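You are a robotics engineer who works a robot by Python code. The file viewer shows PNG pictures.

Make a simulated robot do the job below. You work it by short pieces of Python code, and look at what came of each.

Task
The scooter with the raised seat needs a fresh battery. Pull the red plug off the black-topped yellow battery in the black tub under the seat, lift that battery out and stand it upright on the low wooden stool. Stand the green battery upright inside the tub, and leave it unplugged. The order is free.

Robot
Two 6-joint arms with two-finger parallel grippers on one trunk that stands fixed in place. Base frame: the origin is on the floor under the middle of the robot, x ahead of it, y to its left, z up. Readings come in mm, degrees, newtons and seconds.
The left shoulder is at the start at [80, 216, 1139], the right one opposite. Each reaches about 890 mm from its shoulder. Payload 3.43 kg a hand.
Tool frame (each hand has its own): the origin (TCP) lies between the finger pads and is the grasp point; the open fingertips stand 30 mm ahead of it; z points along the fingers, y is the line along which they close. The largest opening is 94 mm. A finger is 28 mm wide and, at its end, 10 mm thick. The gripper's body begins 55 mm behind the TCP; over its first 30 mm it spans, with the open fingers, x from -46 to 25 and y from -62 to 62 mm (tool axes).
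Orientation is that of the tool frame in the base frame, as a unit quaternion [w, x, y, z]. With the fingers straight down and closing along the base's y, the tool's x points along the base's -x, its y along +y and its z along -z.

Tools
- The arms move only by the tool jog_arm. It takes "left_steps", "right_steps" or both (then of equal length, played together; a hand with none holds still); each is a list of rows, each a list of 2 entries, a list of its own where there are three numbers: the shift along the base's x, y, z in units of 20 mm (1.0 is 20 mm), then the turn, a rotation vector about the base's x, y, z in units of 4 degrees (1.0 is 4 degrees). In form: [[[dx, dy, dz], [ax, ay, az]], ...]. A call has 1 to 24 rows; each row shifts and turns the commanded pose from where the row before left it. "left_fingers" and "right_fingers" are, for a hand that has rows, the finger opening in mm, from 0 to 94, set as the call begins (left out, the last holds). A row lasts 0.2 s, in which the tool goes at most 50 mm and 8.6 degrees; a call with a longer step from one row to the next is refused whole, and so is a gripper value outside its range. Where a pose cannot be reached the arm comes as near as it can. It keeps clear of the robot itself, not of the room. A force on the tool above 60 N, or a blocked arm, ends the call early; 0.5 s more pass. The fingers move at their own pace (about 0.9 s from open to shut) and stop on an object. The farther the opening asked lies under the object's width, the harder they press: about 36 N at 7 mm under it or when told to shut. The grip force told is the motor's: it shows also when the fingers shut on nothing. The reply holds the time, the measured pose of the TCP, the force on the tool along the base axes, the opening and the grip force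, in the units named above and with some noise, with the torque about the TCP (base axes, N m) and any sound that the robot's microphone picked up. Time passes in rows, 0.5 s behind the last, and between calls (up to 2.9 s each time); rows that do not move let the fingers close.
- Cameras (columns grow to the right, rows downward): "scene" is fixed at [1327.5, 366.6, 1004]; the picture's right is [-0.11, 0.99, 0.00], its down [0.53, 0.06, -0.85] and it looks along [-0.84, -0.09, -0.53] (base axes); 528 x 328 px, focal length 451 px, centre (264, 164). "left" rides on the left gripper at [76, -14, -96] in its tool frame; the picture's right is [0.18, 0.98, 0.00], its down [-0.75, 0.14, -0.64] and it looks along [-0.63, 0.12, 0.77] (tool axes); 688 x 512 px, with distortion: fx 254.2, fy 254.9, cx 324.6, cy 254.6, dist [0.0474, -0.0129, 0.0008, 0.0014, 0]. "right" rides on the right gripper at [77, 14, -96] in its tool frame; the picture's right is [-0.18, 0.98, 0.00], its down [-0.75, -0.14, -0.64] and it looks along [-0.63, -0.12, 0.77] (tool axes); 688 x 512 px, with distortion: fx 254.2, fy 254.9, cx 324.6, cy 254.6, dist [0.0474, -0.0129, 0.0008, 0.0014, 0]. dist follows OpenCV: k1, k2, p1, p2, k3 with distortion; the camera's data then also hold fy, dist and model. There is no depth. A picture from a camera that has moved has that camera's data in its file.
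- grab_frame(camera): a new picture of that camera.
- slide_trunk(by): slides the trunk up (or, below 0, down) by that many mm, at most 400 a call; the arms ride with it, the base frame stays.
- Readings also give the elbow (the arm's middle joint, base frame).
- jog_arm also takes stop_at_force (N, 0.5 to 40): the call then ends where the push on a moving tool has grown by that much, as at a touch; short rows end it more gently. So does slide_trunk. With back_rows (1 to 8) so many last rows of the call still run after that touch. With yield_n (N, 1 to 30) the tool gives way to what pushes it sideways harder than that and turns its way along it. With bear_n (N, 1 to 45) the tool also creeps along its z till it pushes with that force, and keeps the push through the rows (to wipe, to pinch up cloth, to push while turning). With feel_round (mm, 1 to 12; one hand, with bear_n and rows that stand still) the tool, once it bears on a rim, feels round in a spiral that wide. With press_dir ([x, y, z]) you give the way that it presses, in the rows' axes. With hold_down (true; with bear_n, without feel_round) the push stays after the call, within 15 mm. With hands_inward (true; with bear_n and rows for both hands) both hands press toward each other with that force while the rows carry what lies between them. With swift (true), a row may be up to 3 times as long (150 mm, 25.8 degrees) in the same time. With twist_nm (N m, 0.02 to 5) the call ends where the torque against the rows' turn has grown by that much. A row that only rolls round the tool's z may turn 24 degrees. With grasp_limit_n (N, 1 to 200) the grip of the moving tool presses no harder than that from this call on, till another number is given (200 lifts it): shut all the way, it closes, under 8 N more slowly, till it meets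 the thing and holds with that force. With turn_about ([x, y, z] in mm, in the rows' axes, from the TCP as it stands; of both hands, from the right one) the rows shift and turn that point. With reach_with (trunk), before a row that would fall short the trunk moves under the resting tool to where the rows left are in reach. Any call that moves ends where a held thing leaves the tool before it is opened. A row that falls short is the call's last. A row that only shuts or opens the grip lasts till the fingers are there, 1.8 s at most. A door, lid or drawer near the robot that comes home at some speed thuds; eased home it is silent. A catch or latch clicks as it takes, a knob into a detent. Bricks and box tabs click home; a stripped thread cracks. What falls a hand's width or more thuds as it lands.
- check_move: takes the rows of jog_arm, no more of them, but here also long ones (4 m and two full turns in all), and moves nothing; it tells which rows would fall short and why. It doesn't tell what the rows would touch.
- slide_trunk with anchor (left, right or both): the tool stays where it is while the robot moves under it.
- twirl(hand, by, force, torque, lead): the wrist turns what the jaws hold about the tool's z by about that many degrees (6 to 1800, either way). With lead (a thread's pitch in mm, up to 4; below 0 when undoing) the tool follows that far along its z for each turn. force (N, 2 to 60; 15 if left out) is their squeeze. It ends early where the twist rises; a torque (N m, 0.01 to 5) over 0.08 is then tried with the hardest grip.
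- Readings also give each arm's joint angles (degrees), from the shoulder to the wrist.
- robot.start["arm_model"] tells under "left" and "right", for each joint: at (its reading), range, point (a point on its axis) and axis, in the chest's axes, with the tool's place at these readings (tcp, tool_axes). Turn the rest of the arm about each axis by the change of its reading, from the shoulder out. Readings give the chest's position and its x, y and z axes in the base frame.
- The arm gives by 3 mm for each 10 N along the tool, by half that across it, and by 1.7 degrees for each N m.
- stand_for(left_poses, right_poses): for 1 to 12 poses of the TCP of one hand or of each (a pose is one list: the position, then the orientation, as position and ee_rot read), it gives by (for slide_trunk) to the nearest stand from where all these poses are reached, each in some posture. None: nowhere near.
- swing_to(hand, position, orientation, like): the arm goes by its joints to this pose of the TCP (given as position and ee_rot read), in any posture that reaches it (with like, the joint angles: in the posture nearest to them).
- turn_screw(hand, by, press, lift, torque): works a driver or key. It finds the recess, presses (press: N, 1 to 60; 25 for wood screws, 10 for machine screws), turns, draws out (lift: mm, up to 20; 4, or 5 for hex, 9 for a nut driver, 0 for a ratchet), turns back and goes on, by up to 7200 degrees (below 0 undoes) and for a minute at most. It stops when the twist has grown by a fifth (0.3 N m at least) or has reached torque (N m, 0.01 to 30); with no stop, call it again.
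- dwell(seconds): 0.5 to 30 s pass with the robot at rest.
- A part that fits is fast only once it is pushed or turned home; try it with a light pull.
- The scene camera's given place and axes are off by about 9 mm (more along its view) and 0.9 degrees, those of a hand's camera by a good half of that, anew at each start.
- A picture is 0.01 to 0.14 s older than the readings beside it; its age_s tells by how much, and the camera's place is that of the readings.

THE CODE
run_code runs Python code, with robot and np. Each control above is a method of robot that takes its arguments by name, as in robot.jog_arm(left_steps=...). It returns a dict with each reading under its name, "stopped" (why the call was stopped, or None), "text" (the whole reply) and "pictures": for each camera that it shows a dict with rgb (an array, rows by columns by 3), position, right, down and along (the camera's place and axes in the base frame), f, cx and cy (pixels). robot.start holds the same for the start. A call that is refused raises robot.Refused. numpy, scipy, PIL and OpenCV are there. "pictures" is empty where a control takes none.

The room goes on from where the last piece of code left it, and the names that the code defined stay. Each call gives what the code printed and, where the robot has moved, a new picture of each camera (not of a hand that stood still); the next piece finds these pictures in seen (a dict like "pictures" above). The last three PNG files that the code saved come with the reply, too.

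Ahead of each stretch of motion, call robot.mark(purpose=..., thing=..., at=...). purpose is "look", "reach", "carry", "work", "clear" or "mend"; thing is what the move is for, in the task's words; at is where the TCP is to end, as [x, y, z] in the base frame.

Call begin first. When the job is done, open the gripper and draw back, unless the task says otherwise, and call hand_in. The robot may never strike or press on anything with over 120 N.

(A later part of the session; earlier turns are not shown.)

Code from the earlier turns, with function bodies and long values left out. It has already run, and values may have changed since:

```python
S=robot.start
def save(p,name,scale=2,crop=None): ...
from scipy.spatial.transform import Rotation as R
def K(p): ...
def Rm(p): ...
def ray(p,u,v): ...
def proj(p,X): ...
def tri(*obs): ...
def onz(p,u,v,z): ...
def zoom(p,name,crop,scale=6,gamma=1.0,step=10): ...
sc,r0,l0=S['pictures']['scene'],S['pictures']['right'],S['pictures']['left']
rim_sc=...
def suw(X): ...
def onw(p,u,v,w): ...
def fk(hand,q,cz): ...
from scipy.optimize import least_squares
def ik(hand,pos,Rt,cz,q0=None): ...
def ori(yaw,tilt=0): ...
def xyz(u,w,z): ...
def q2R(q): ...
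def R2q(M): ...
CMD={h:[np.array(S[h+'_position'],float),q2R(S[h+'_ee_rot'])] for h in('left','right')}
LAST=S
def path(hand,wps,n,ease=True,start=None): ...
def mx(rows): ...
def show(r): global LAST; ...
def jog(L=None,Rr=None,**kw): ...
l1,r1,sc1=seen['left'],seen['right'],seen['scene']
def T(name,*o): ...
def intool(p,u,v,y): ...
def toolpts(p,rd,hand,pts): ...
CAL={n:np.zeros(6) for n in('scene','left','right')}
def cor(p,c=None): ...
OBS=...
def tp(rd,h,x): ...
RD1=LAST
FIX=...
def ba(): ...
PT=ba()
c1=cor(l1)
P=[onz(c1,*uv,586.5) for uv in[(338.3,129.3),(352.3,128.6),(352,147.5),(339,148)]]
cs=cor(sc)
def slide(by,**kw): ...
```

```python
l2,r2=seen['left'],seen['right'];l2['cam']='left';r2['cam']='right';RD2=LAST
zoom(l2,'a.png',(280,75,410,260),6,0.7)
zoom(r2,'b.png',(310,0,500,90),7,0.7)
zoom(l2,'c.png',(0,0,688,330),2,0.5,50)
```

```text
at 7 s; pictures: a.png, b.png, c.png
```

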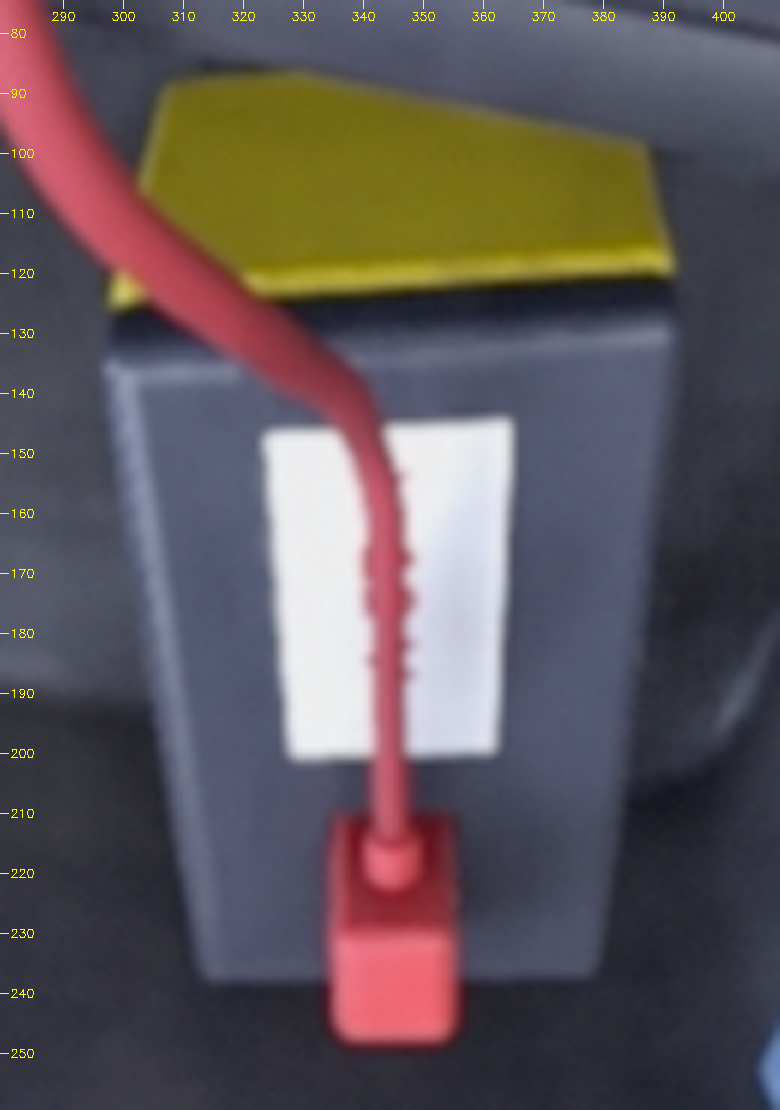

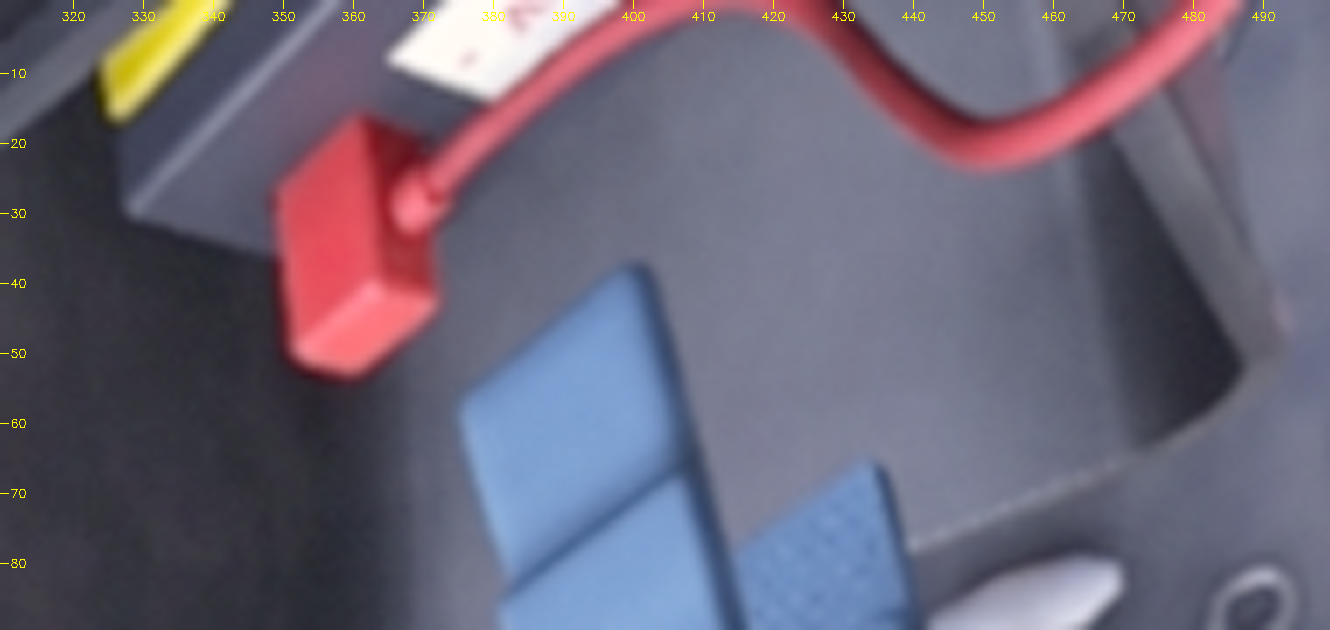

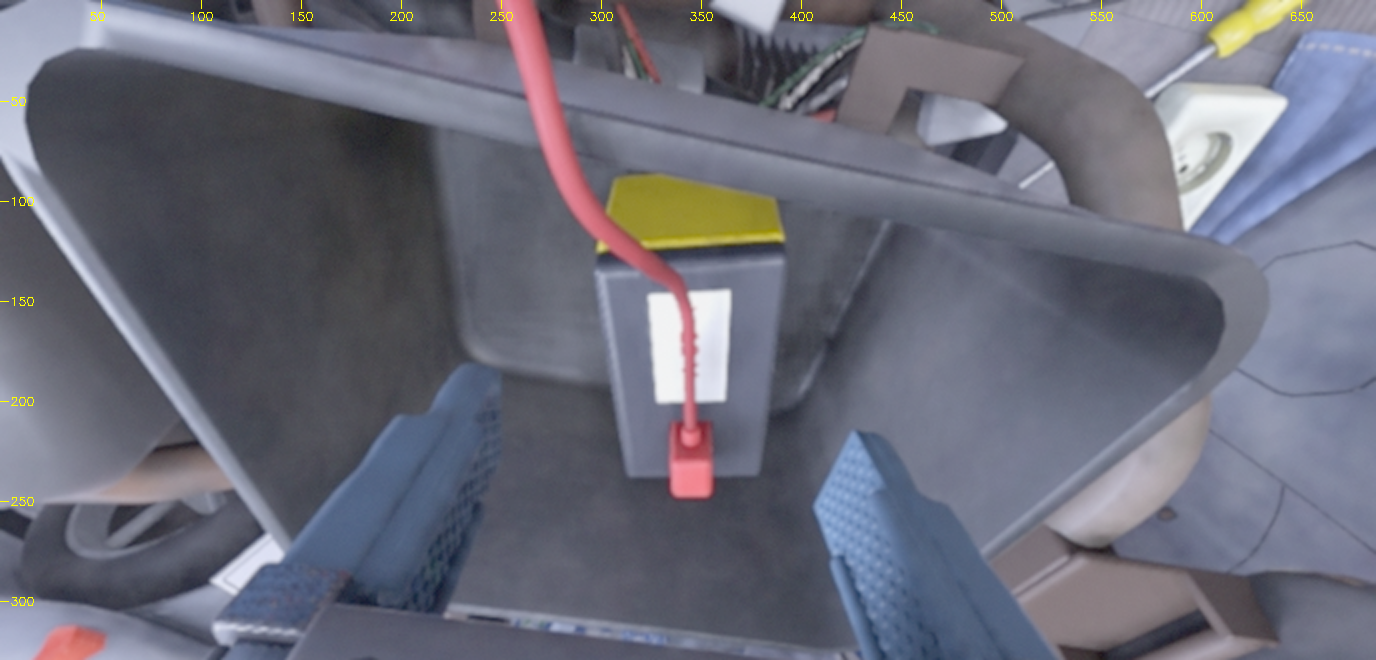

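```python
OBS['pnr']+=[(l2,335,230),(r2,363,40.5)];OBS['pnf']+=[(l2,355.5,229.7),(r2,372.3,42.5)];OBS['pfr']+=[(l2,335.5,248.5),(r2,350.8,51)];OBS['pff']+=[(l2,355.3,248.3),(r2,361,54)]
OBS['bnr']+=[(l2,297,136.5)];OBS['bnf']=[(l1,375,50.5),(l2,392,130.5)];OBS['bff']=[(l1,369.5,146),(l2,379,237.3)];OBS['bfr']=[(l1,322.3,148),(l2,313,238),(r2,327.5,30)]
OBS['lff']+=[(l2,362.5,200.3)];OBS['lfr']=[(l1,334,112),(l2,327.5,201),(r2,365,8)];OBS['lnr']=[(l1,331.5,64.5),(l2,323.2,146.3)];OBS['lnf']=[(l1,358.5,62),(l2,365.2,144.2)]
OBS['bbr']=[(l1,320,35),(l2,307,88.5)];OBS['pbase']=[(l2,335,210.5),(r2,361,16)]
PT=ba()
for n in PT:
    if n[0] in 'pbl' or n in('gA','gB','gC','gD','gDb','stool'): print(n,PT[n].round(1),suw(PT[n]))
def curve(pa,A,pb,B):
    pa,pb=cor(pa),cor(pb);B=np.array(B,float);t=np.r_[0,np.cumsum(np.linalg.norm(np.diff(B,axis=0),axis=1))];tt=np.linspace(0,t[-1],200);Bd=np.c_[np.interp(tt,t,B[:,0]),np.interp(tt,t,B[:,1])]
    out=[]
    for a in A:
        c=[tri((pa,*a),(pb,*b)) for b in Bd];X,e=min(c,key=lambda x:x[1][0]);out.append(X);print(a,suw(X),e)
    return np.array(out)
Cc=curve(r2,[(368.5,29),(380,17),(395,5),(413,-1),(428,5),(440,16),(450,21),(462,18),(475,9),(484,1)],l2,[(344.7,220),(344.5,190),(344,160),(340,143),(333,136),(318,126),(300,114),(286,95),(276,70),(267,35),(259,0)])
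print(np.linalg.norm(np.diff(Cc,axis=0),axis=1).sum(),np.linalg.norm(Cc[-1]-xyz(-77,130,484)))
```

```text
scene [ 4.19 -1.33  9.25  0.32 -0.05  0.54]
left [-3.38 -1.92  2.73  0.64 -0.69 -0.37]
right [ 4.57 -1.17  3.84 -0.41 -0.05 -0.16]
rms 0.48 fix [ 0.1 -1.2 -1.1 -1.  -1.2 -0.2  0.9  0.3  0.1  0.8 -0.2  1.5  0.2  0.3
  0.1 -0.9  0.5 -0.4  2.6  1.4  0.3  0.7 -0.   0.2 -0.3 -0.2]
gA [607.9 373.8 381.2] [152.8 243.5 381.2]
gB [668.8 464.9 380.7] [262.4 244.8 380.7]
gC [724.5 426.8 379.7] [262.5 177.3 379.7]
gD [662.  337.3 380.1] [153.4 178.2 380.1]
gDb [662.2 337.3 299. ] [153.4 178.1 299. ]
pin1 [680.3 421.3 380. ] [232.9 210.7 380. ]
stool [309.5 701.1 146.4] [253.5 674.7 146.4]
pnr [748.7 123.2 588.2] [ 26.  -14.5 588.2]
pfr [770.7 115.1 589. ] [ 31.8 -37.3 589. ]
pff [777.7 132.2 589. ] [ 49.8 -33.3 589. ]
pnf [755.7 139.8 587.1] [ 43.7 -10.9 587.1]
bnr [671.9 124.9 564.2] [-16.1  49.7 564.2]
lff [745.5 150.7 563.6] [ 46.9   3.7 563.6]
bolt [795.4 546.8 289.3] [401.6 187.  289.3]
bnf [694.5 188.  565. ] [ 48.7  66.8 565. ]
bff [801.6 151.2 559.9] [ 79.  -42.2 559.9]
bfr [774.5  86.9 563. ] [ 10.7 -56.4 563. ]
lfr [734.9 121.5 563.3] [ 16.8  -4.1 563.3]
lnr [687.1 138.5 562.4] [  3.8  44.9 562.4]
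lnf [697.3 168.  563.4] [ 33.9  53.2 563.4]
bbr [669.5 126.1 483.3] [-16.5  52.4 483.3]
pbase [747.8 123.1 563.2] [ 25.5 -13.8 563.2]
(368.5, 29) [ 33.8  -9.9 576.2] [0.1, 0.1]
(380, 17) [ 29.2   8.8 574.1] [0.1, 0.1]
(395, 5) [ 23.9  29.7 575. ] [0.2, 0.2]
(413, -1) [ 17.5  52.1 583.3] [0.1, 0.1]
(428, 5) [ 11.6  68.6 599.1] [0.0, 0.0]
(440, 16) [  3.5  81.5 617.7] [0.0, 0.0]
(450, 21) [ -9.6  93.3 631.8] [0.0, 0.0]
(462, 18) [-18.2 104.8 638. ] [0.0, 0.0]
(475, 9) [-22.7 115.5 638.4] [0.0, 0.0]
(484, 1) [-25.3 122.3 637.3] [0.0, 0.0]
170.44962947290765 161.96584035333214
at 7 s; pictures: none, as the robot has not moved
```

```python
Og=ori(-19.7,10)
pc=np.array([763.5,127.6,578.0]);tcp=pc-Og[:,2]*19.5
print(tcp,ik('left',tcp,Og,954))
Lp=path('left',[(tcp-Og[:,2]*40,Og),(tcp,Og)],9)
print(mx(Lp[0]),robot.check_move(left_steps=Lp[0])['text'])
robot.mark(purpose='reach',thing='red plug',at=tcp.round().tolist())
r=jog(Lp,left_fingers=46)
l3=robot.grab_frame(camera='left')['pictures']['left'];l3['cam']='left'
zoom(l3,'a.png',(230,120,440,330),5,0.7)
```

```text
[760.31204943 128.74145156 597.20375118] (array([ -6.6,  59.7,   0. ,  36.2,   2.3, -86.1, -13.1]), 0.0)
(np.float64(19.6), np.float64(3.7)) every row is in reach
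stopped None
left [759.1, 128.3, 596.0] [ 36.1 -20.2 596. ] F [0.4, -1.0, 0.4] T [-0.01, 0.04, -0.04] open 45.6 0.0 q [-6.7, 59.6, 0.0, 36.2, 2.1, -86.1, -13.1]
right [521.4, -38.9, 792.4] [-236.3   81.   792.4] F [-0.2, 0.0, 0.0] T [-0.02, -0.01, -0.03] open 94.2 0.2 q [-22.0, 14.0, 0.0, 141.0, -0.1, -92.1, -0.1]
chest [-1.5, -0.4, 954.4] ["left joints allow a turn about the tool's z of: [160.0, -180.0]"]
at 9 s; pictures: scene, left, a.png
```

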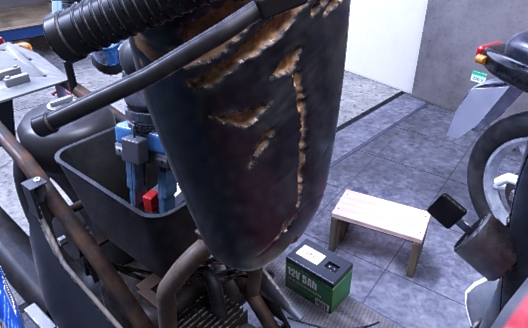

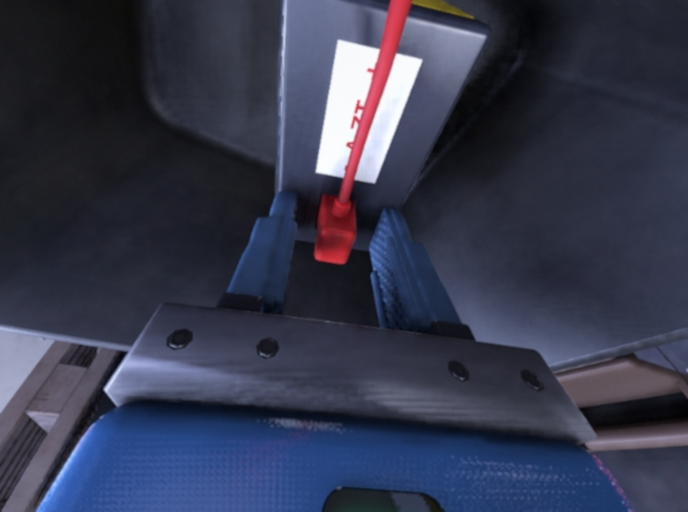

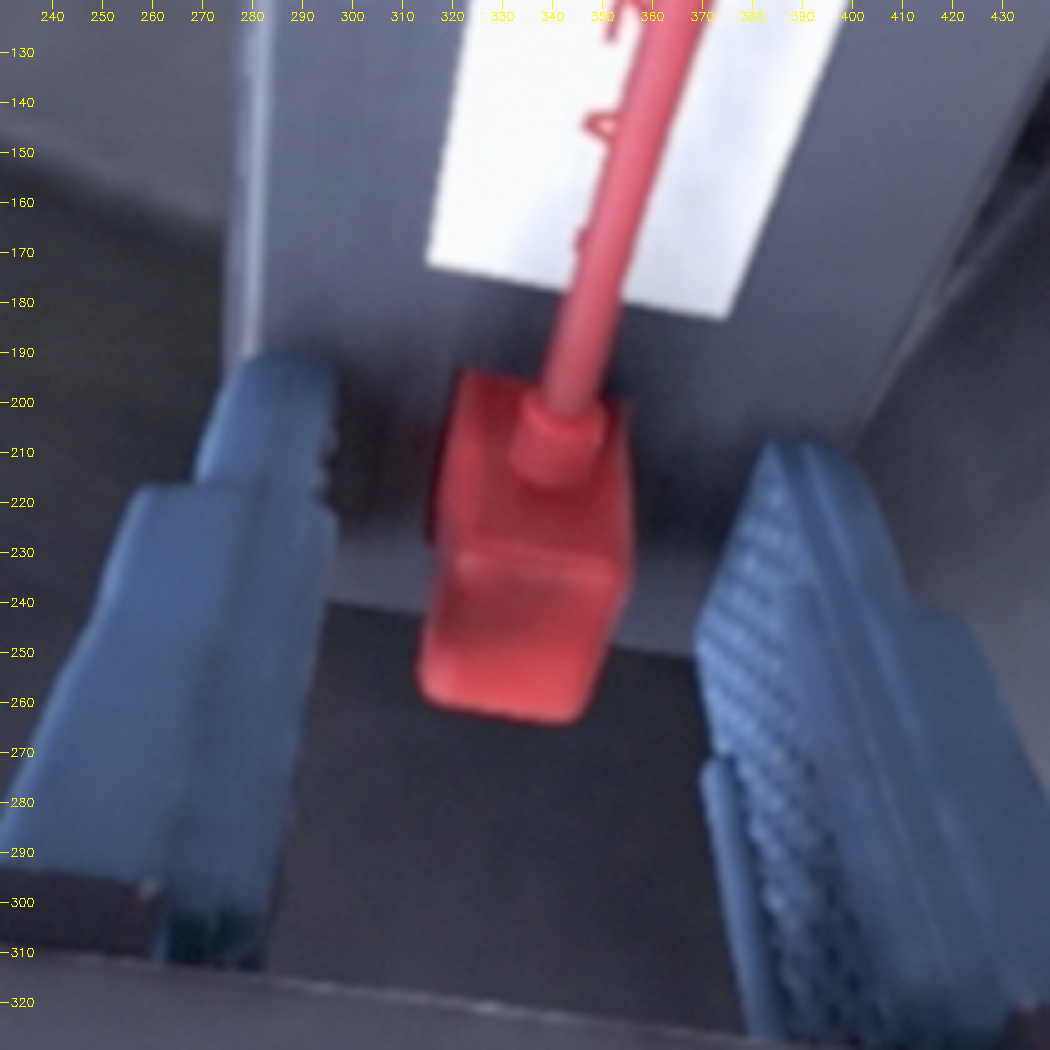

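```python
RD3=LAST
robot.mark(purpose='work',thing='red plug',at=(tcp+[0,0,22]).round().tolist())
r=jog(path('left',[(CMD['left'][0],None)],1),left_fingers=0)
r=jog(path('left',[(CMD['left'][0]+[0,0,22],None)],6,ease=False),stop_at_force=22)
l4=robot.grab_frame(camera='left')['pictures']['left'];l4['cam']='left'
zoom(l4,'a.png',(230,60,460,330),4,0.7)
zoom(robot.grab_frame(camera='scene')['pictures']['scene'],'b.png',(90,110,210,230),8,0.7)
```

```text
stopped None
left [760.4, 128.8, 595.6] [ 37.2 -21.  595.6] F [-0.7, -2.6, 0.9] T [-0.06, 0.03, 0.0] open 16.9 35.6 q [-6.7, 59.7, 0.0, 35.9, 2.3, -86.0, -13.1]
right [521.2, -39.2, 792.4] [-236.7   81.   792.4] F [0.3, -0.1, -0.6] T [-0.02, 0.0, 0.0] open 94.2 0.0 q [-22.0, 14.0, 0.0, 141.0, -0.1, -92.1, -0.1]
chest [-1.7, -0.7, 954.4] ["left joints allow a turn about the tool's z of: [160.0, -180.0]"]
stopped None
left [759.2, 128.7, 618.0] [ 36.5 -20.1 618. ] F [0.0, -0.2, 0.0] T [-0.01, 0.0, 0.01] open 16.9 36.2 q [-6.7, 59.6, 0.0, 40.0, 2.1, -90.0, -13.0]
right [520.0, -38.7, 791.2] [-237.    82.2  791.2] F [-0.7, 1.2, 0.7] T [0.01, 0.0, 0.01] open 94.2 0.0 q [-22.0, 14.0, 0.0, 141.0, -0.1, -92.1, -0.1]
chest [-1.6, -0.4, 954.4] ["left joints allow a turn about the tool's z of: [160.0, -180.0]", 'heard: pop']
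at 11 s; pictures: scene, left, a.png, b.png
```

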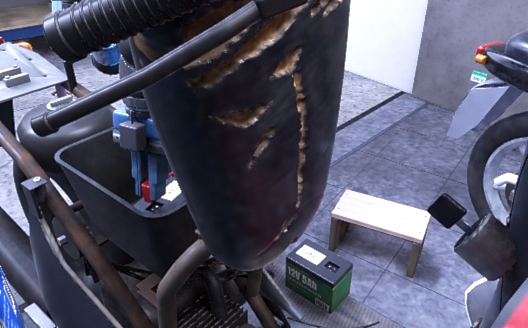

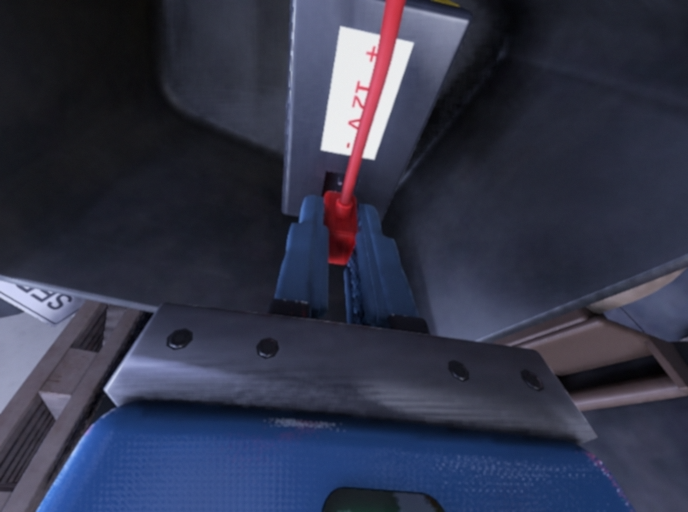

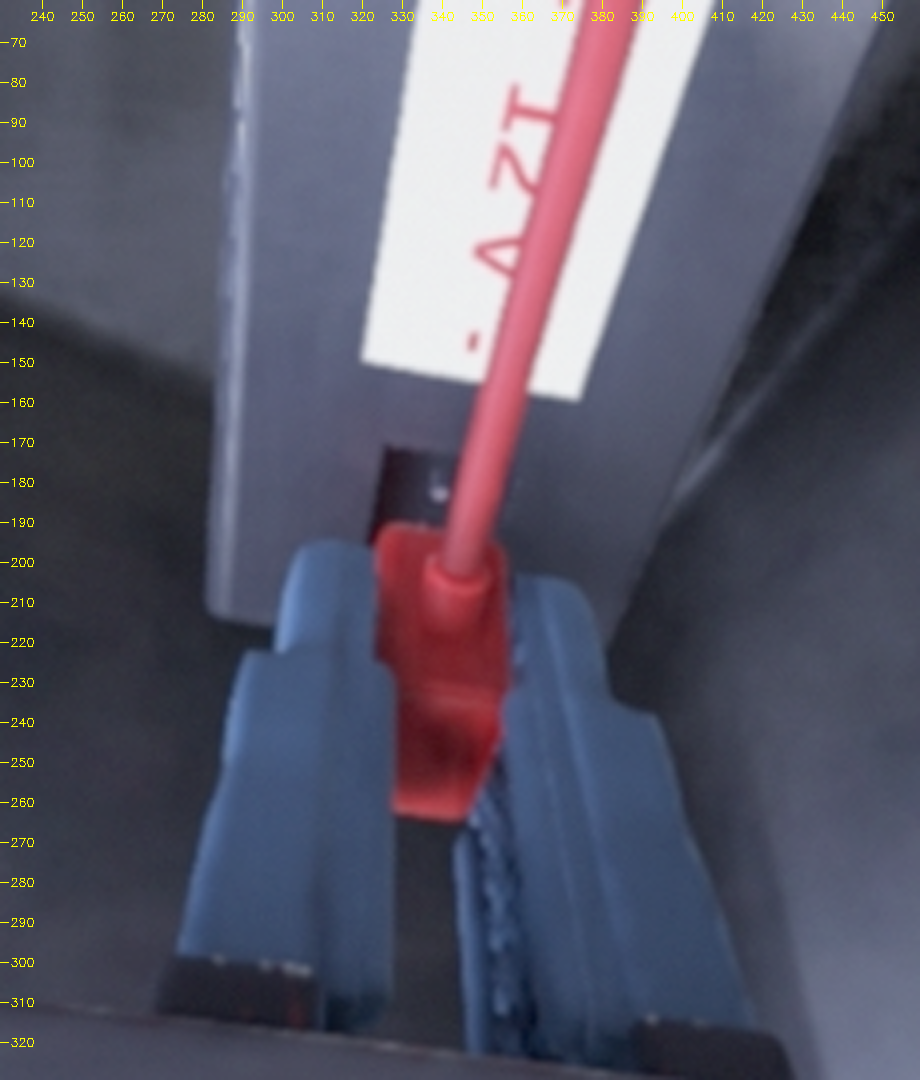

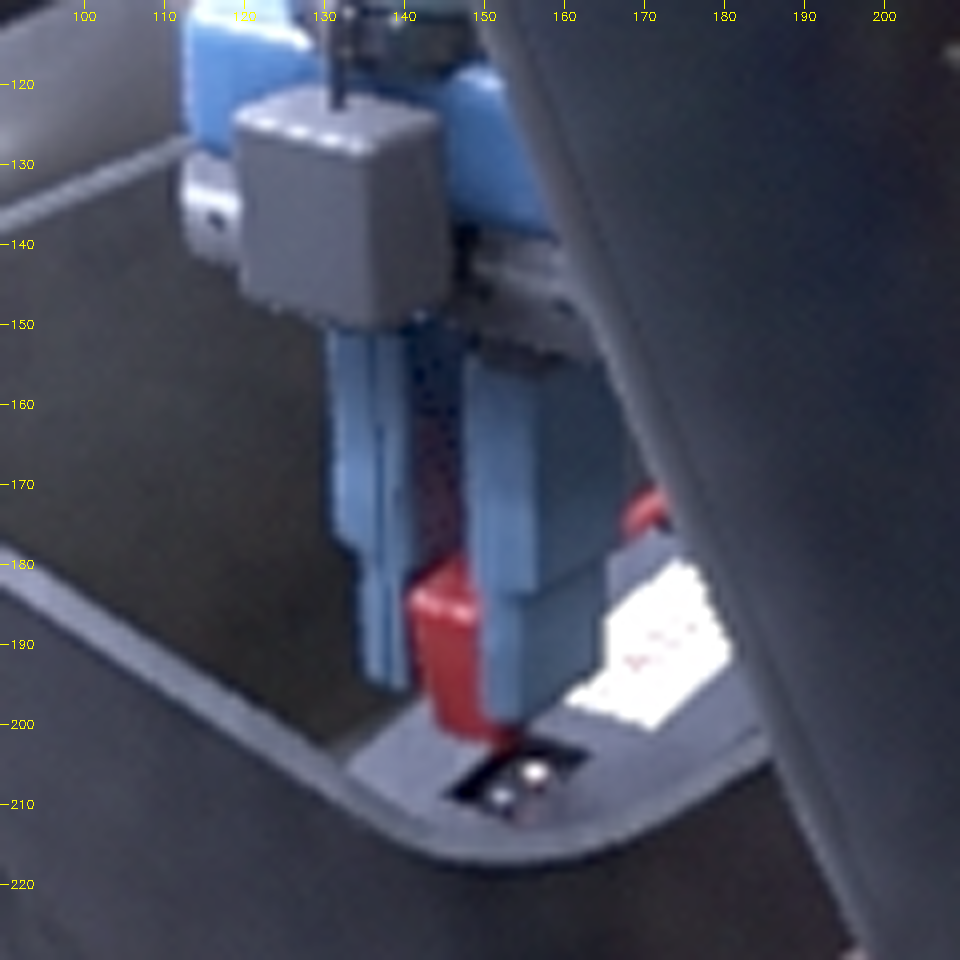

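```python
RD4=LAST
c1,c2,cs=cor(l1),cor(l2),cor(sc)
print('floor l1',[suw(onz(c1,*uv,481)) for uv in[(260,10),(262,100),(272,116),(318,125),(380,135),(388,122),(416,45),(410,24),(340,5)]])
print('floor l2',[suw(onz(c2,*uv,481)) for uv in[(217,70),(228,160),(240,180),(300,191),(400,203),(443,112)]])
for z in (622,626):
  print(z,'rim inner l2',[suw(onz(c2,*uv,z)) for uv in[(14,60),(30,28),(60,24),(150,42),(250,66),(400,102),(590,137),(611,160),(590,195),(500,268),(20,88),(80,175),(143,272),(240,303),(400,323)]])
  print(z,'rim inner sc',[suw(onz(cs,*uv,z)) for uv in[(140,118.5),(100,134.5),(70,147),(59.5,155.5),(100,183.5),(130,202.5),(152,212.5),(185,201.5)]])
Op=ori(-34.5,0)
Lp=path('left',[(xyz(15,-20,640),ori(-24,7)),(xyz(-35,-21,632),ori(-32,2)),(xyz(-50,-21,595),Op),(xyz(-50,-21,558),Op)],11)
print(mx(Lp[0]),robot.check_move(left_steps=Lp[0])['text'])
q=LAST['left_joint angles'];pr,Rr2=np.array(LAST['right_position']),q2R(LAST['right_ee_rot'])
tips=[pr+Rr2@np.array([a,b,30]) for a in(-14,14) for b in(-57,57)]+[pr+Rr2@np.array([-25,b,-55]) for b in(-66,66)]
for p,o in zip(Lp[1],Lp[2]):
    q,e=ik('left',p,o,954,q);_,_,J=fk('left',q,954);seg=np.linspace(J[3],J[5],30)
    print(suw(p),q,e,round(min(np.linalg.norm(seg-t,axis=1).min() for t in tips)))
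```

```text
floor l1 [array([-95.9,  61.1, 481. ]), array([-95.4, -43.2, 481. ]), array([-79.1, -64.4, 481. ]), array([ -0.6, -63.2, 481. ]), array([108.8, -58.8, 481. ]), array([114.3, -35.8, 481. ]), array([114.1,  65.2, 481. ]), array([ 96.9,  83.4, 481. ]), array([  3.8,  84.4, 481. ])]
floor l2 [array([-96.2,  49.6, 481. ]), array([-97.3, -37.4, 481. ]), array([-85.9, -62. , 481. ]), array([-11.5, -62.2, 481. ]), array([118. , -53.6, 481. ]), array([112.9,  56.4, 481. ])]
622 rim inner l2 [array([-129.5,   86. ,  622. ]), array([-115.6,   98.9,  622. ]), array([-103.2,  102.3,  622. ]), array([-71.3, 103.4, 622. ]), array([-33.6, 103.5, 622. ]), array([ 30.7, 102.9, 622. ]), array([120.7, 104.4, 622. ]), array([140.5,  96.7, 622. ]), array([150.4,  77.3, 622. ]), array([151.4,   7.5, 622. ]), array([-134.6,   74.5,  622. ]), array([-133.1,   29.9,  622. ]), array([-134. ,  -69.8,  622. ]), array([ -54. , -107.1,  622. ]), array([ 119.9, -106.3,  622. ])]
622 rim inner sc [array([-137.8,   89.4,  622. ]), array([-139.1,    3.8,  622. ]), array([-138.3,  -54.5,  622. ]), array([-125.3,  -80.6,  622. ]), array([-4.00e-01, -8.33e+01,  6.22e+02]), array([ 74.3, -82.5, 622. ]), array([116.7, -76.7, 622. ]), array([131.9, -31.1, 622. ])]
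626 rim inner l2 [array([-125.4,   87.8,  626. ]), array([-111.9,  100.4,  626. ]), array([-100. ,  103.7,  626. ]), array([-69.1, 104.6, 626. ]), array([-32.7, 104.7, 626. ]), array([ 29.6, 104.2, 626. ]), array([116.7, 105.7, 626. ]), array([135.8,  98.2, 626. ]), array([145.4,  79.4, 626. ]), array([146.3,  11.9, 626. ]), array([-130.3,   76.7,  626. ]), array([-129. ,   33.5,  626. ]), array([-129.9,  -62.9,  626. ]), array([-52.4, -99.1, 626. ]), array([115.8, -98.3, 626. ])]
626 rim inner sc [array([-130.5,   84.8,  626. ]), array([-1.317e+02,  1.000e-01,  6.260e+02]), array([-131.1,  -57.7,  626. ]), array([-118.1,  -83.5,  626. ]), array([  5.5, -86. , 626. ]), array([ 79.4, -85.3, 626. ]), array([121.3, -79.5, 626. ]), array([136.4, -34.4, 626. ])]
(np.float64(21.6), np.float64(3.6)) every row is in reach
[ 37.1 -21.  619.2] [ -6.6  59.8   0.   39.8   2.3 -89.9 -12.9] 0.0 138
[ 33.9 -20.7 624.2] [ -6.8  60.    0.   40.5   2.2 -91.2 -13.3] 0.0 137
[ 26.9 -20.4 633.2] [ -7.4  60.2   0.   41.7   2.1 -93.7 -14.2] 0.0 133
[ 15.4 -20.  640. ] [ -8.3  60.4   0.   42.6   1.9 -96.3 -15.3] 0.0 126
[ -4.5 -20.2 638.7] [-10.   59.9   0.   43.6   1.5 -98.6 -16.7] 0.0 113
[-25.6 -20.8 635.2] [ -11.8   59.5    0.    43.9    1.  -100.3  -18. ] 0.0 98
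[-38.9 -21.  628.5] [ -13.    59.5    0.    42.8    0.6 -100.7  -19.3] 0.0 87
[-47.9 -21.  608.8] [-13.9  59.1   0.   40.1   0.2 -98.5 -19.8] 0.0 77
[-50.  -21.  588.1] [-14.1  59.5   0.   35.4   0.  -94.9 -20.4] 0.0 74
[-50.  -21.  573.2] [-14.1  59.9   0.   32.    0.  -91.9 -20.4] 0.0 74
[-50.  -21.  563.1] [-14.1  60.4   0.   29.1   0.  -89.5 -20.4] 0.0 74
[-50. -21. 558.] [-14.1  60.8   0.   27.3   0.  -88.2 -20.4] 0.0 74
at 11 s; pictures: scene
```

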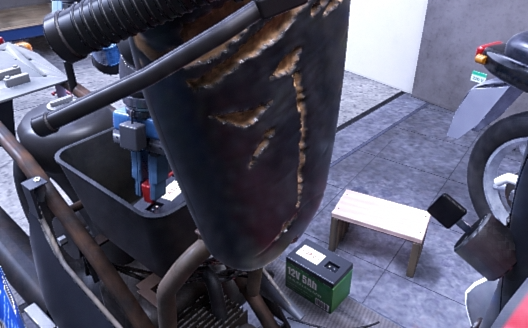

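```python
Lp=path('left',[(xyz(15,-18,640),ori(-24,7)),(xyz(-37,-15,632),ori(-32,2)),(xyz(-53,-14,595),Op),(xyz(-53,-14,558),Op)],11)
robot.mark(purpose='carry',thing='red plug',at=xyz(-53,-14,519).round().tolist())
r=jog(Lp)
```

```text
stopped None
left [703.4, 56.8, 557.2] [-54.4 -14.8 557.2] F [0.2, -0.1, -1.0] T [-0.01, 0.02, -0.01] open 16.9 36.3 q [-14.2, 57.0, 0.0, 35.0, 0.0, -92.0, -20.1]
right [520.1, -38.7, 791.2] [-236.9   82.2  791.2] F [-0.1, 0.5, -0.4] T [0.02, 0.03, -0.03] open 94.2 0.2 q [-22.0, 14.0, 0.0, 141.0, -0.1, -92.1, -0.1]
chest [-1.5, -0.4, 954.4] ["left joints allow a turn about the tool's z of: [150.0, -190.0]"]
at 14 s; pictures: scene, left
```

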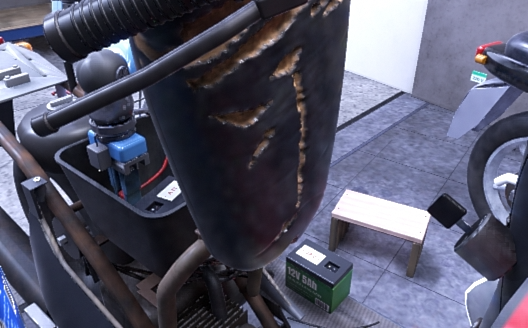

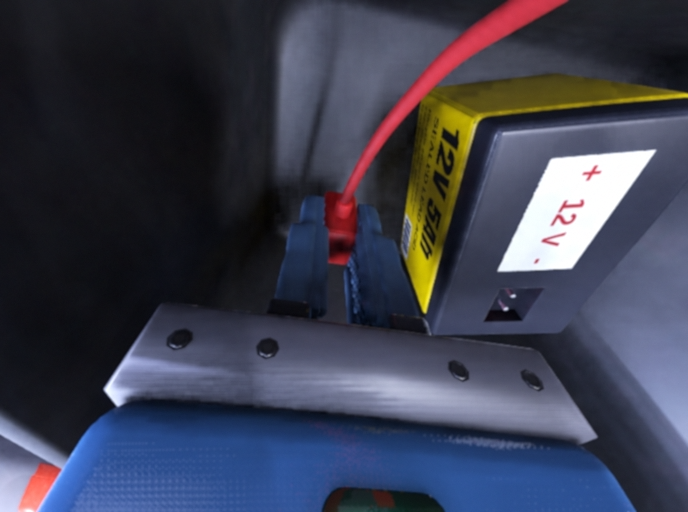

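```python
l5=seen['left'];l5['cam']='left';RD5=LAST
r=slide(-44,stop_at_force=3)
```

```text
stopped the force on the tool changed by as much as was asked; the commanded pose is now the measured one
left [703.3, 59.3, 521.6] [-52.4 -13.3 521.6] F [-1.0, 1.6, 1.9] T [0.04, 0.06, -0.02] open 16.9 36.2 q [-14.2, 56.9, 0.0, 35.9, -0.1, -92.9, -20.1]
right [521.0, -38.9, 753.1] [-236.6   81.3  753.1] F [0.2, 0.6, 0.6] T [0.04, 0.02, 0.01] open 94.2 0.0 q [-21.9, 14.5, 0.0, 141.2, -0.1, -92.7, -0.1]
chest [0.0, 0.5, 915.2] ['stopped: the force on the tool changed by as much as was asked; the commanded pose is now the measured one']
at 17 s; pictures: scene, right, left
```

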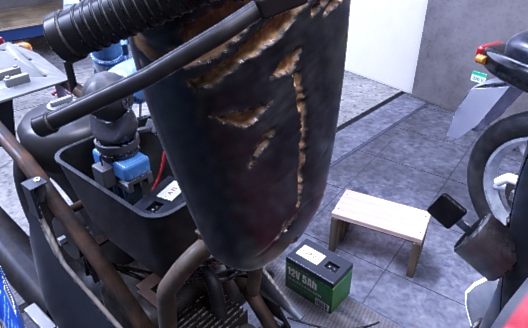

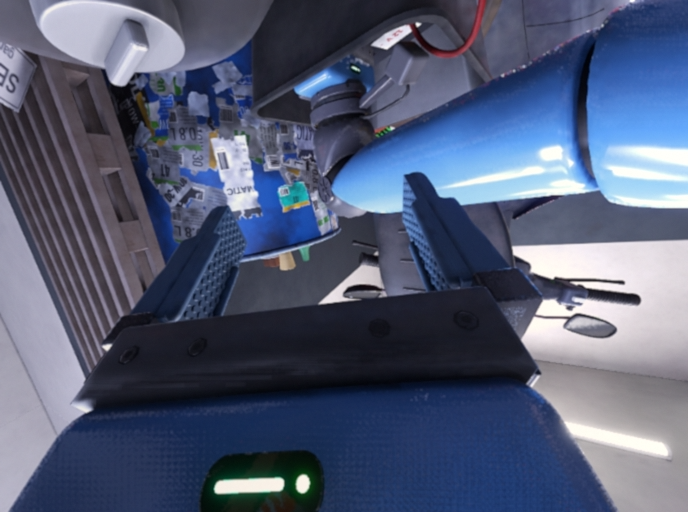

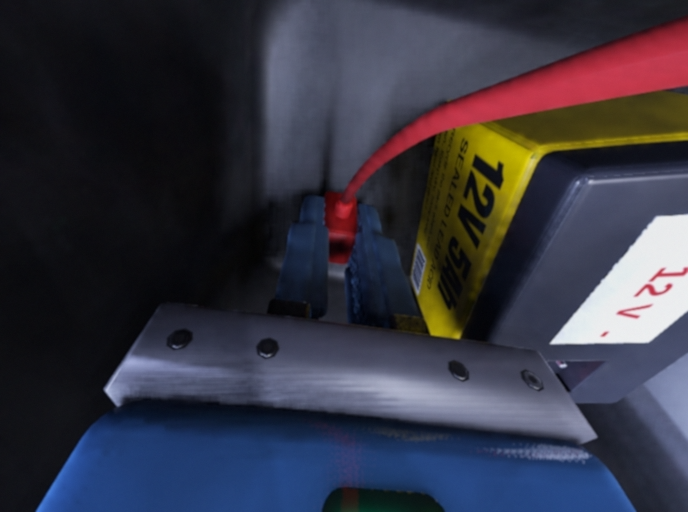

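```python
l6,r6=seen['left'],seen['right'];l6['cam']='left';r6['cam']='right';RD6=LAST
robot.mark(purpose='clear',thing='red plug',at=(CMD['left'][0]+[0,0,100]).round().tolist())
r=jog(path('left',[(CMD['left'][0],None)],1),left_fingers=34)
Lp=path('left',[(xyz(-52,-14,560),Op),(xyz(-48,-13,600),ori(-33,1.5)),(xyz(-25,-6,626),ori(-29,3))],7)
print(robot.check_move(left_steps=Lp[0])['text'])
r=jog(Lp)
```

```text
stopped None
left [702.4, 58.7, 520.9] [-53.4 -12.9 520.9] F [0.4, -0.3, -0.5] T [0.02, 0.02, 0.03] open 34.1 0.0 q [-14.2, 56.9, 0.0, 35.8, -0.1, -92.8, -20.1]
right [521.1, -38.9, 752.6] [-236.5   81.2  752.6] F [-0.1, -0.6, -0.9] T [0.01, 0.04, 0.01] open 94.2 0.1 q [-21.9, 14.5, 0.0, 141.2, -0.1, -92.7, -0.1]
chest [0.3, 0.5, 915.2] ["left joints allow a turn about the tool's z of: [150.0, -190.0]"]
every row is in reach
stopped None
left [712.6, 85.9, 626.8] [-25.2  -5.9 626.8] F [-0.3, 0.0, -0.1] T [0.01, 0.02, -0.02] open 34.1 0.0 q [-11.4, 57.7, 0.0, 53.5, 0.6, -108.5, -17.3]
right [521.1, -39.0, 752.6] [-236.6   81.2  752.6] F [1.1, 0.7, 0.2] T [-0.03, 0.01, 0.0] open 94.2 0.2 q [-21.9, 14.5, 0.0, 141.2, -0.1, -92.7, -0.1]
chest [0.2, 0.4, 915.2] ["left joints allow a turn about the tool's z of: [150.0, -190.0]"]
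at 19 s; pictures: scene, left
```

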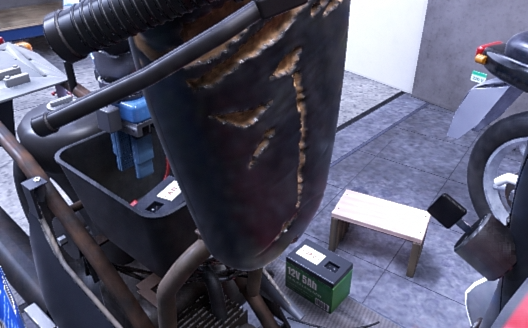

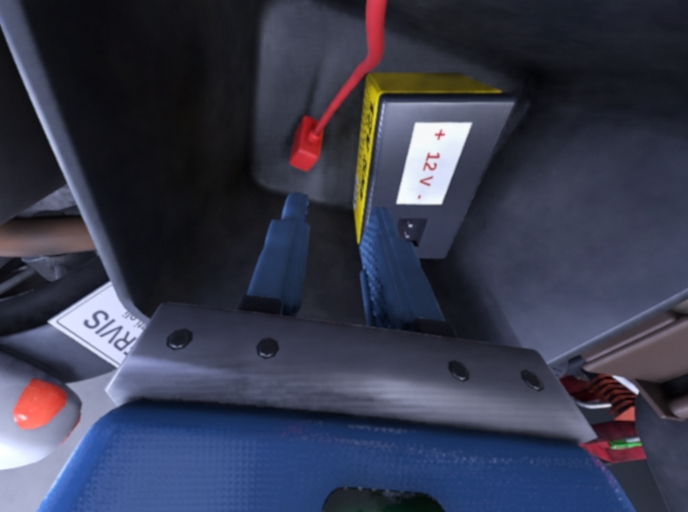

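```python
l7=seen['left'];l7['cam']='left';RD7=LAST
r7=robot.grab_frame(camera='right')['pictures']['right'];r7['cam']='right'
zoom(l7,'a.png',(270,0,540,280),4,0.7,20)
zoom(r7,'b.png',(330,0,540,140),5,0.7,20)
zoom(l5,'c.png',(380,50,688,350),4,0.7,20)
```

```text
at 19 s; pictures: a.png, b.png, c.png
```

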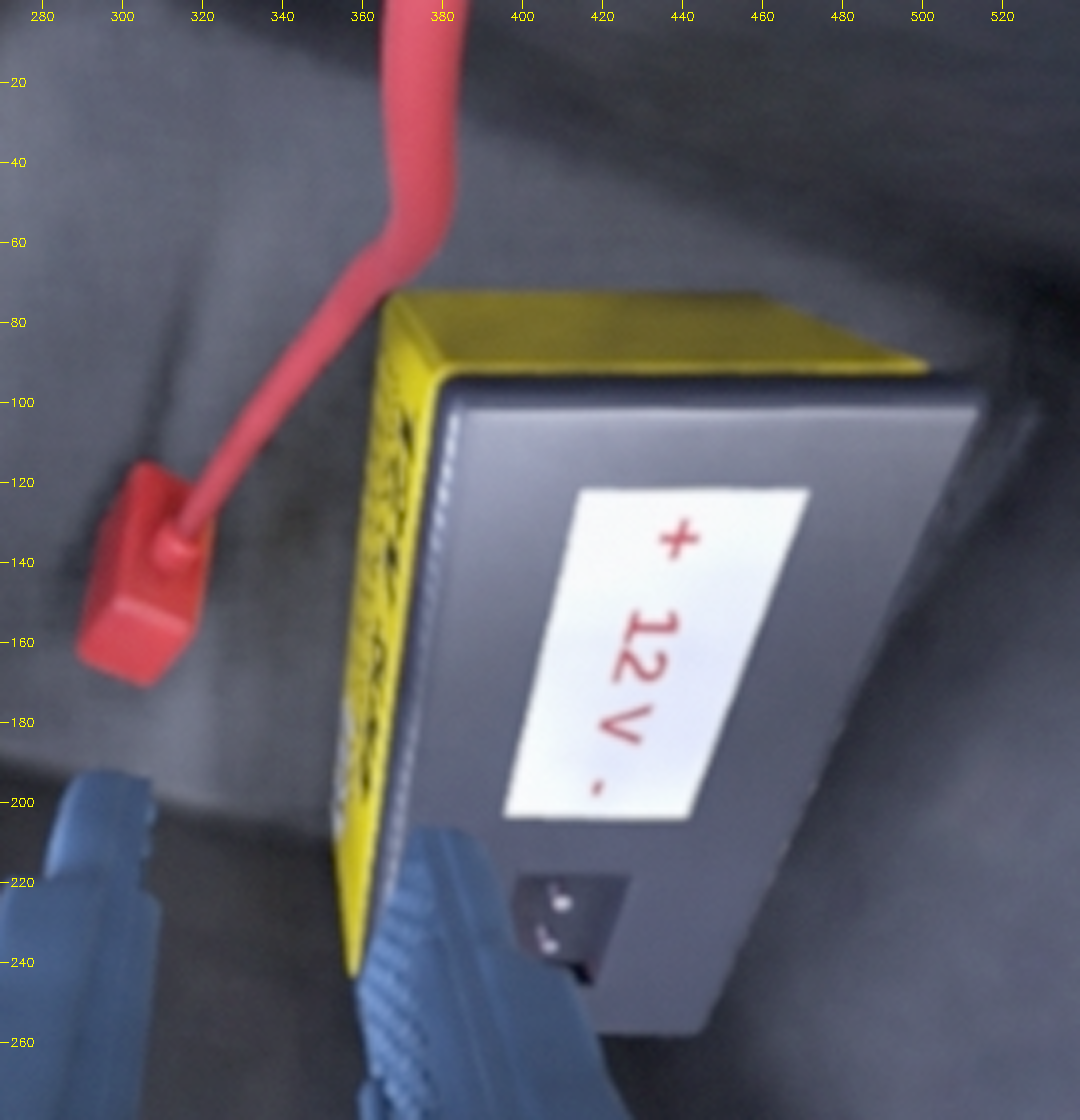

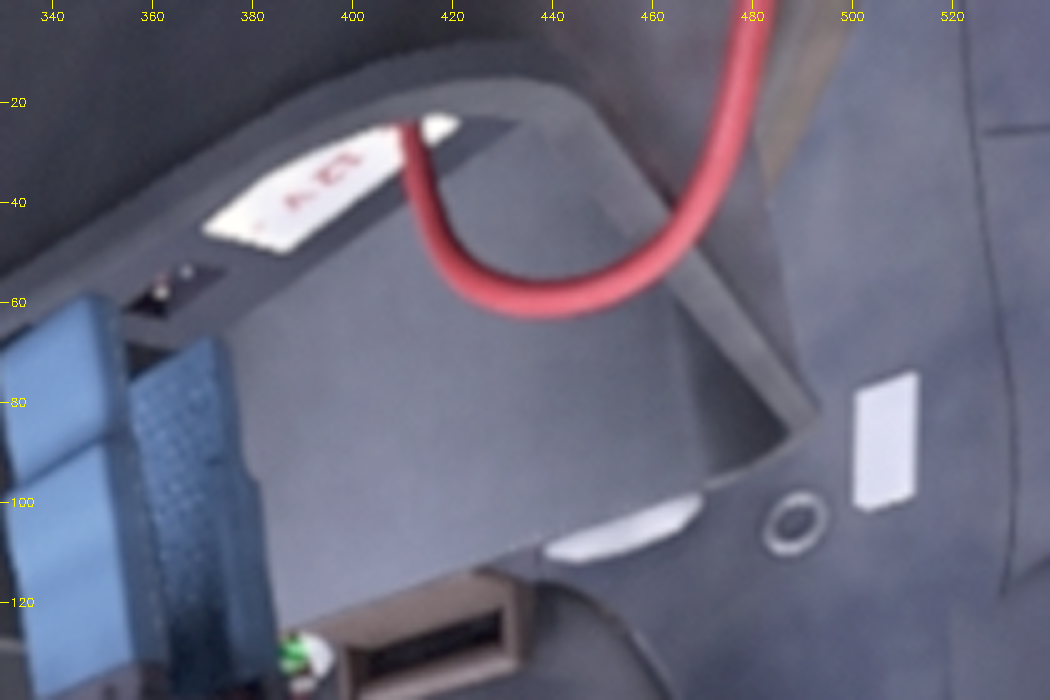

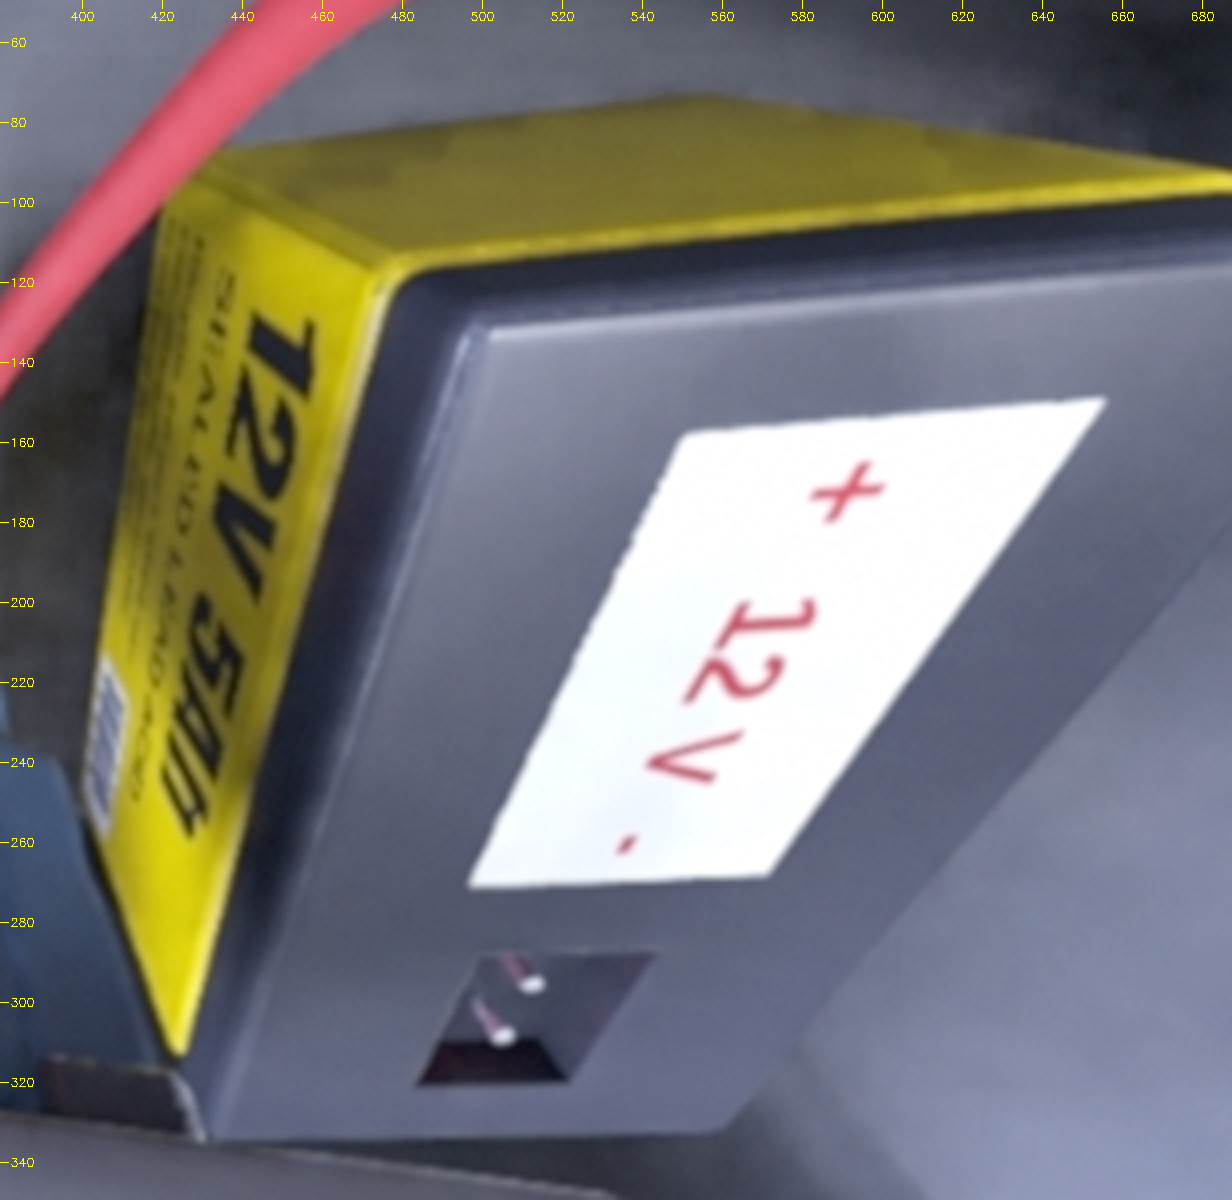

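```python
OBS['lnr']+=[(l7,414.5,121.7),(l5,550,157.7)];OBS['lnf']+=[(l7,472,121.7),(l5,656.5,148.5),(r7,422,24)];OBS['lff']+=[(l7,441.7,204.2),(l5,571.7,268.5),(r7,386,50.3)];OBS['lfr']+=[(l7,395.2,203.7),(l5,496,271.3),(r7,369.5,45.7),(l3,315,172.5),(l4,319.7,150)]
OBS['lff']+=[(l3,375,183.3),(l4,374.5,159.7)]
OBS['bnr']+=[(l7,383,101),(l5,498,131)];OBS['bnf']+=[(l7,515,101.5)];OBS['bff']+=[(l7,445,258),(l5,561,332.5)];OBS['bfr']+=[(l5,430,334.5),(l4,281,212.5)]
OBS['bbr']+=[(l7,367.5,72.5),(l5,424,88)];OBS['bbf']=[(l7,461,72.5),(l5,557,73),(l1,371.5,30.5)]
PT=ba()
for n in PT:
    if n[0] in 'bl' or n in('gA','gB','gC','gD','gDb','stool'): print(n,PT[n].round(1),suw(PT[n]))
Bc=np.mean([PT[k] for k in('bnr','bnf','bff','bfr')],0);d=PT['bff']+PT['bfr']-PT['bnr']-PT['bnf'];print(Bc,suw(Bc),np.degrees(np.arctan2(d[1],d[0])))
Cc=curve(r7,[(411,25),(413,38),(419,51),(430,58.5)],l7,[(313,137),(335,104),(360,73),(373,60),(375,40),(375,0)])
# lead depth from its width (5 mm) in l7
c7=cor(l7)
for (u_,v_,wpx) in[(335,104,8.5),(360,73,11),(375,50,16),(375,20,19.5),(375.5,2,21)]:
    o,d=ray(c7,u_,v_);print(suw(o+d*(5*254/wpx)/(d@c7['along'])))
print(suw(onz(c7,303,160,513)))
```

```text
scene [ 2.29 -4.64 12.14  0.18  0.12  0.64]
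left [-4.82 -1.27  0.91  0.78 -0.5  -0.19]
right [ 4.61 -1.4   6.05 -0.34  0.14 -0.06]
rms 1.18 fix [ 1.7 -0.8 -1.  -1.1 -0.9 -0.5  2.5  0.7  0.2  0.7  0.   1.2  0.3 -0.
 -1.4 -0.9 -0.7 -0.1  2.1  0.9 -0.1  0.3 -0.3  0.3 -0.5 -0.2]
gA [607.6 373.9 382.5] [152.7 243.7 382.5]
gB [668.1 464.8 381.7] [261.9 245.4 381.7]
gC [723.3 426.7 380.7] [261.8 178.3 380.7]
gD [661.3 337.4 381.5] [153.  178.9 381.5]
gDb [661.5 337.6 300.7] [153.4 178.8 300.7]
stool [307.  703.5 144. ] [254.  678.2 144. ]
bnr [670.4 125.4 564.5] [-16.5  51.3 564.5]
lff [743.5 152.3 565.3] [ 47.1   6.2 565.3]
bolt [794.3 547.2 290.2] [401.3 188.1 290.2]
bnf [691.6 188.2 569.2] [ 47.2  69.3 569.2]
bff [796.6 153.9 564.5] [ 78.4 -36.6 564.5]
bfr [773.1  88.4 564.1] [ 11.1 -54.4 564.1]
lfr [733.5 123.2 564.9] [ 17.4  -2.  564.9]
lnr [685.3 139.7 565.4] [  3.7  47.1 565.4]
lnf [695.9 169.5 564.6] [ 34.2  55.2 564.6]
bbr [668.5 126.7 482.4] [-16.5  53.6 482.4]
bbf [692.  192.8 478.7] [ 51.2  71.6 478.7]
[732.93300542 138.97884971 565.56387349] [ 30.1   7.4 565.6] -18.960730440627938
(411, 25) [-32.   65.  590.5] [0.0, 0.0]
(413, 38) [-33.2  66.5 601.8] [0.0, 0.0]
(419, 51) [-36.   72.1 615.4] [0.0, 0.0]
(430, 58.5) [-40.2  81.  626.6] [1.6, 1.6]
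[-37.7  40.7 549.9]
[-32.9  60.6 579.4]
[-35.6  70.4 618.7]
[-40.  76. 632.]
[-41.5  78.6 635.6]
[-47.9 -11.  513. ]
at 19 s; pictures: none, as the robot has not moved
```

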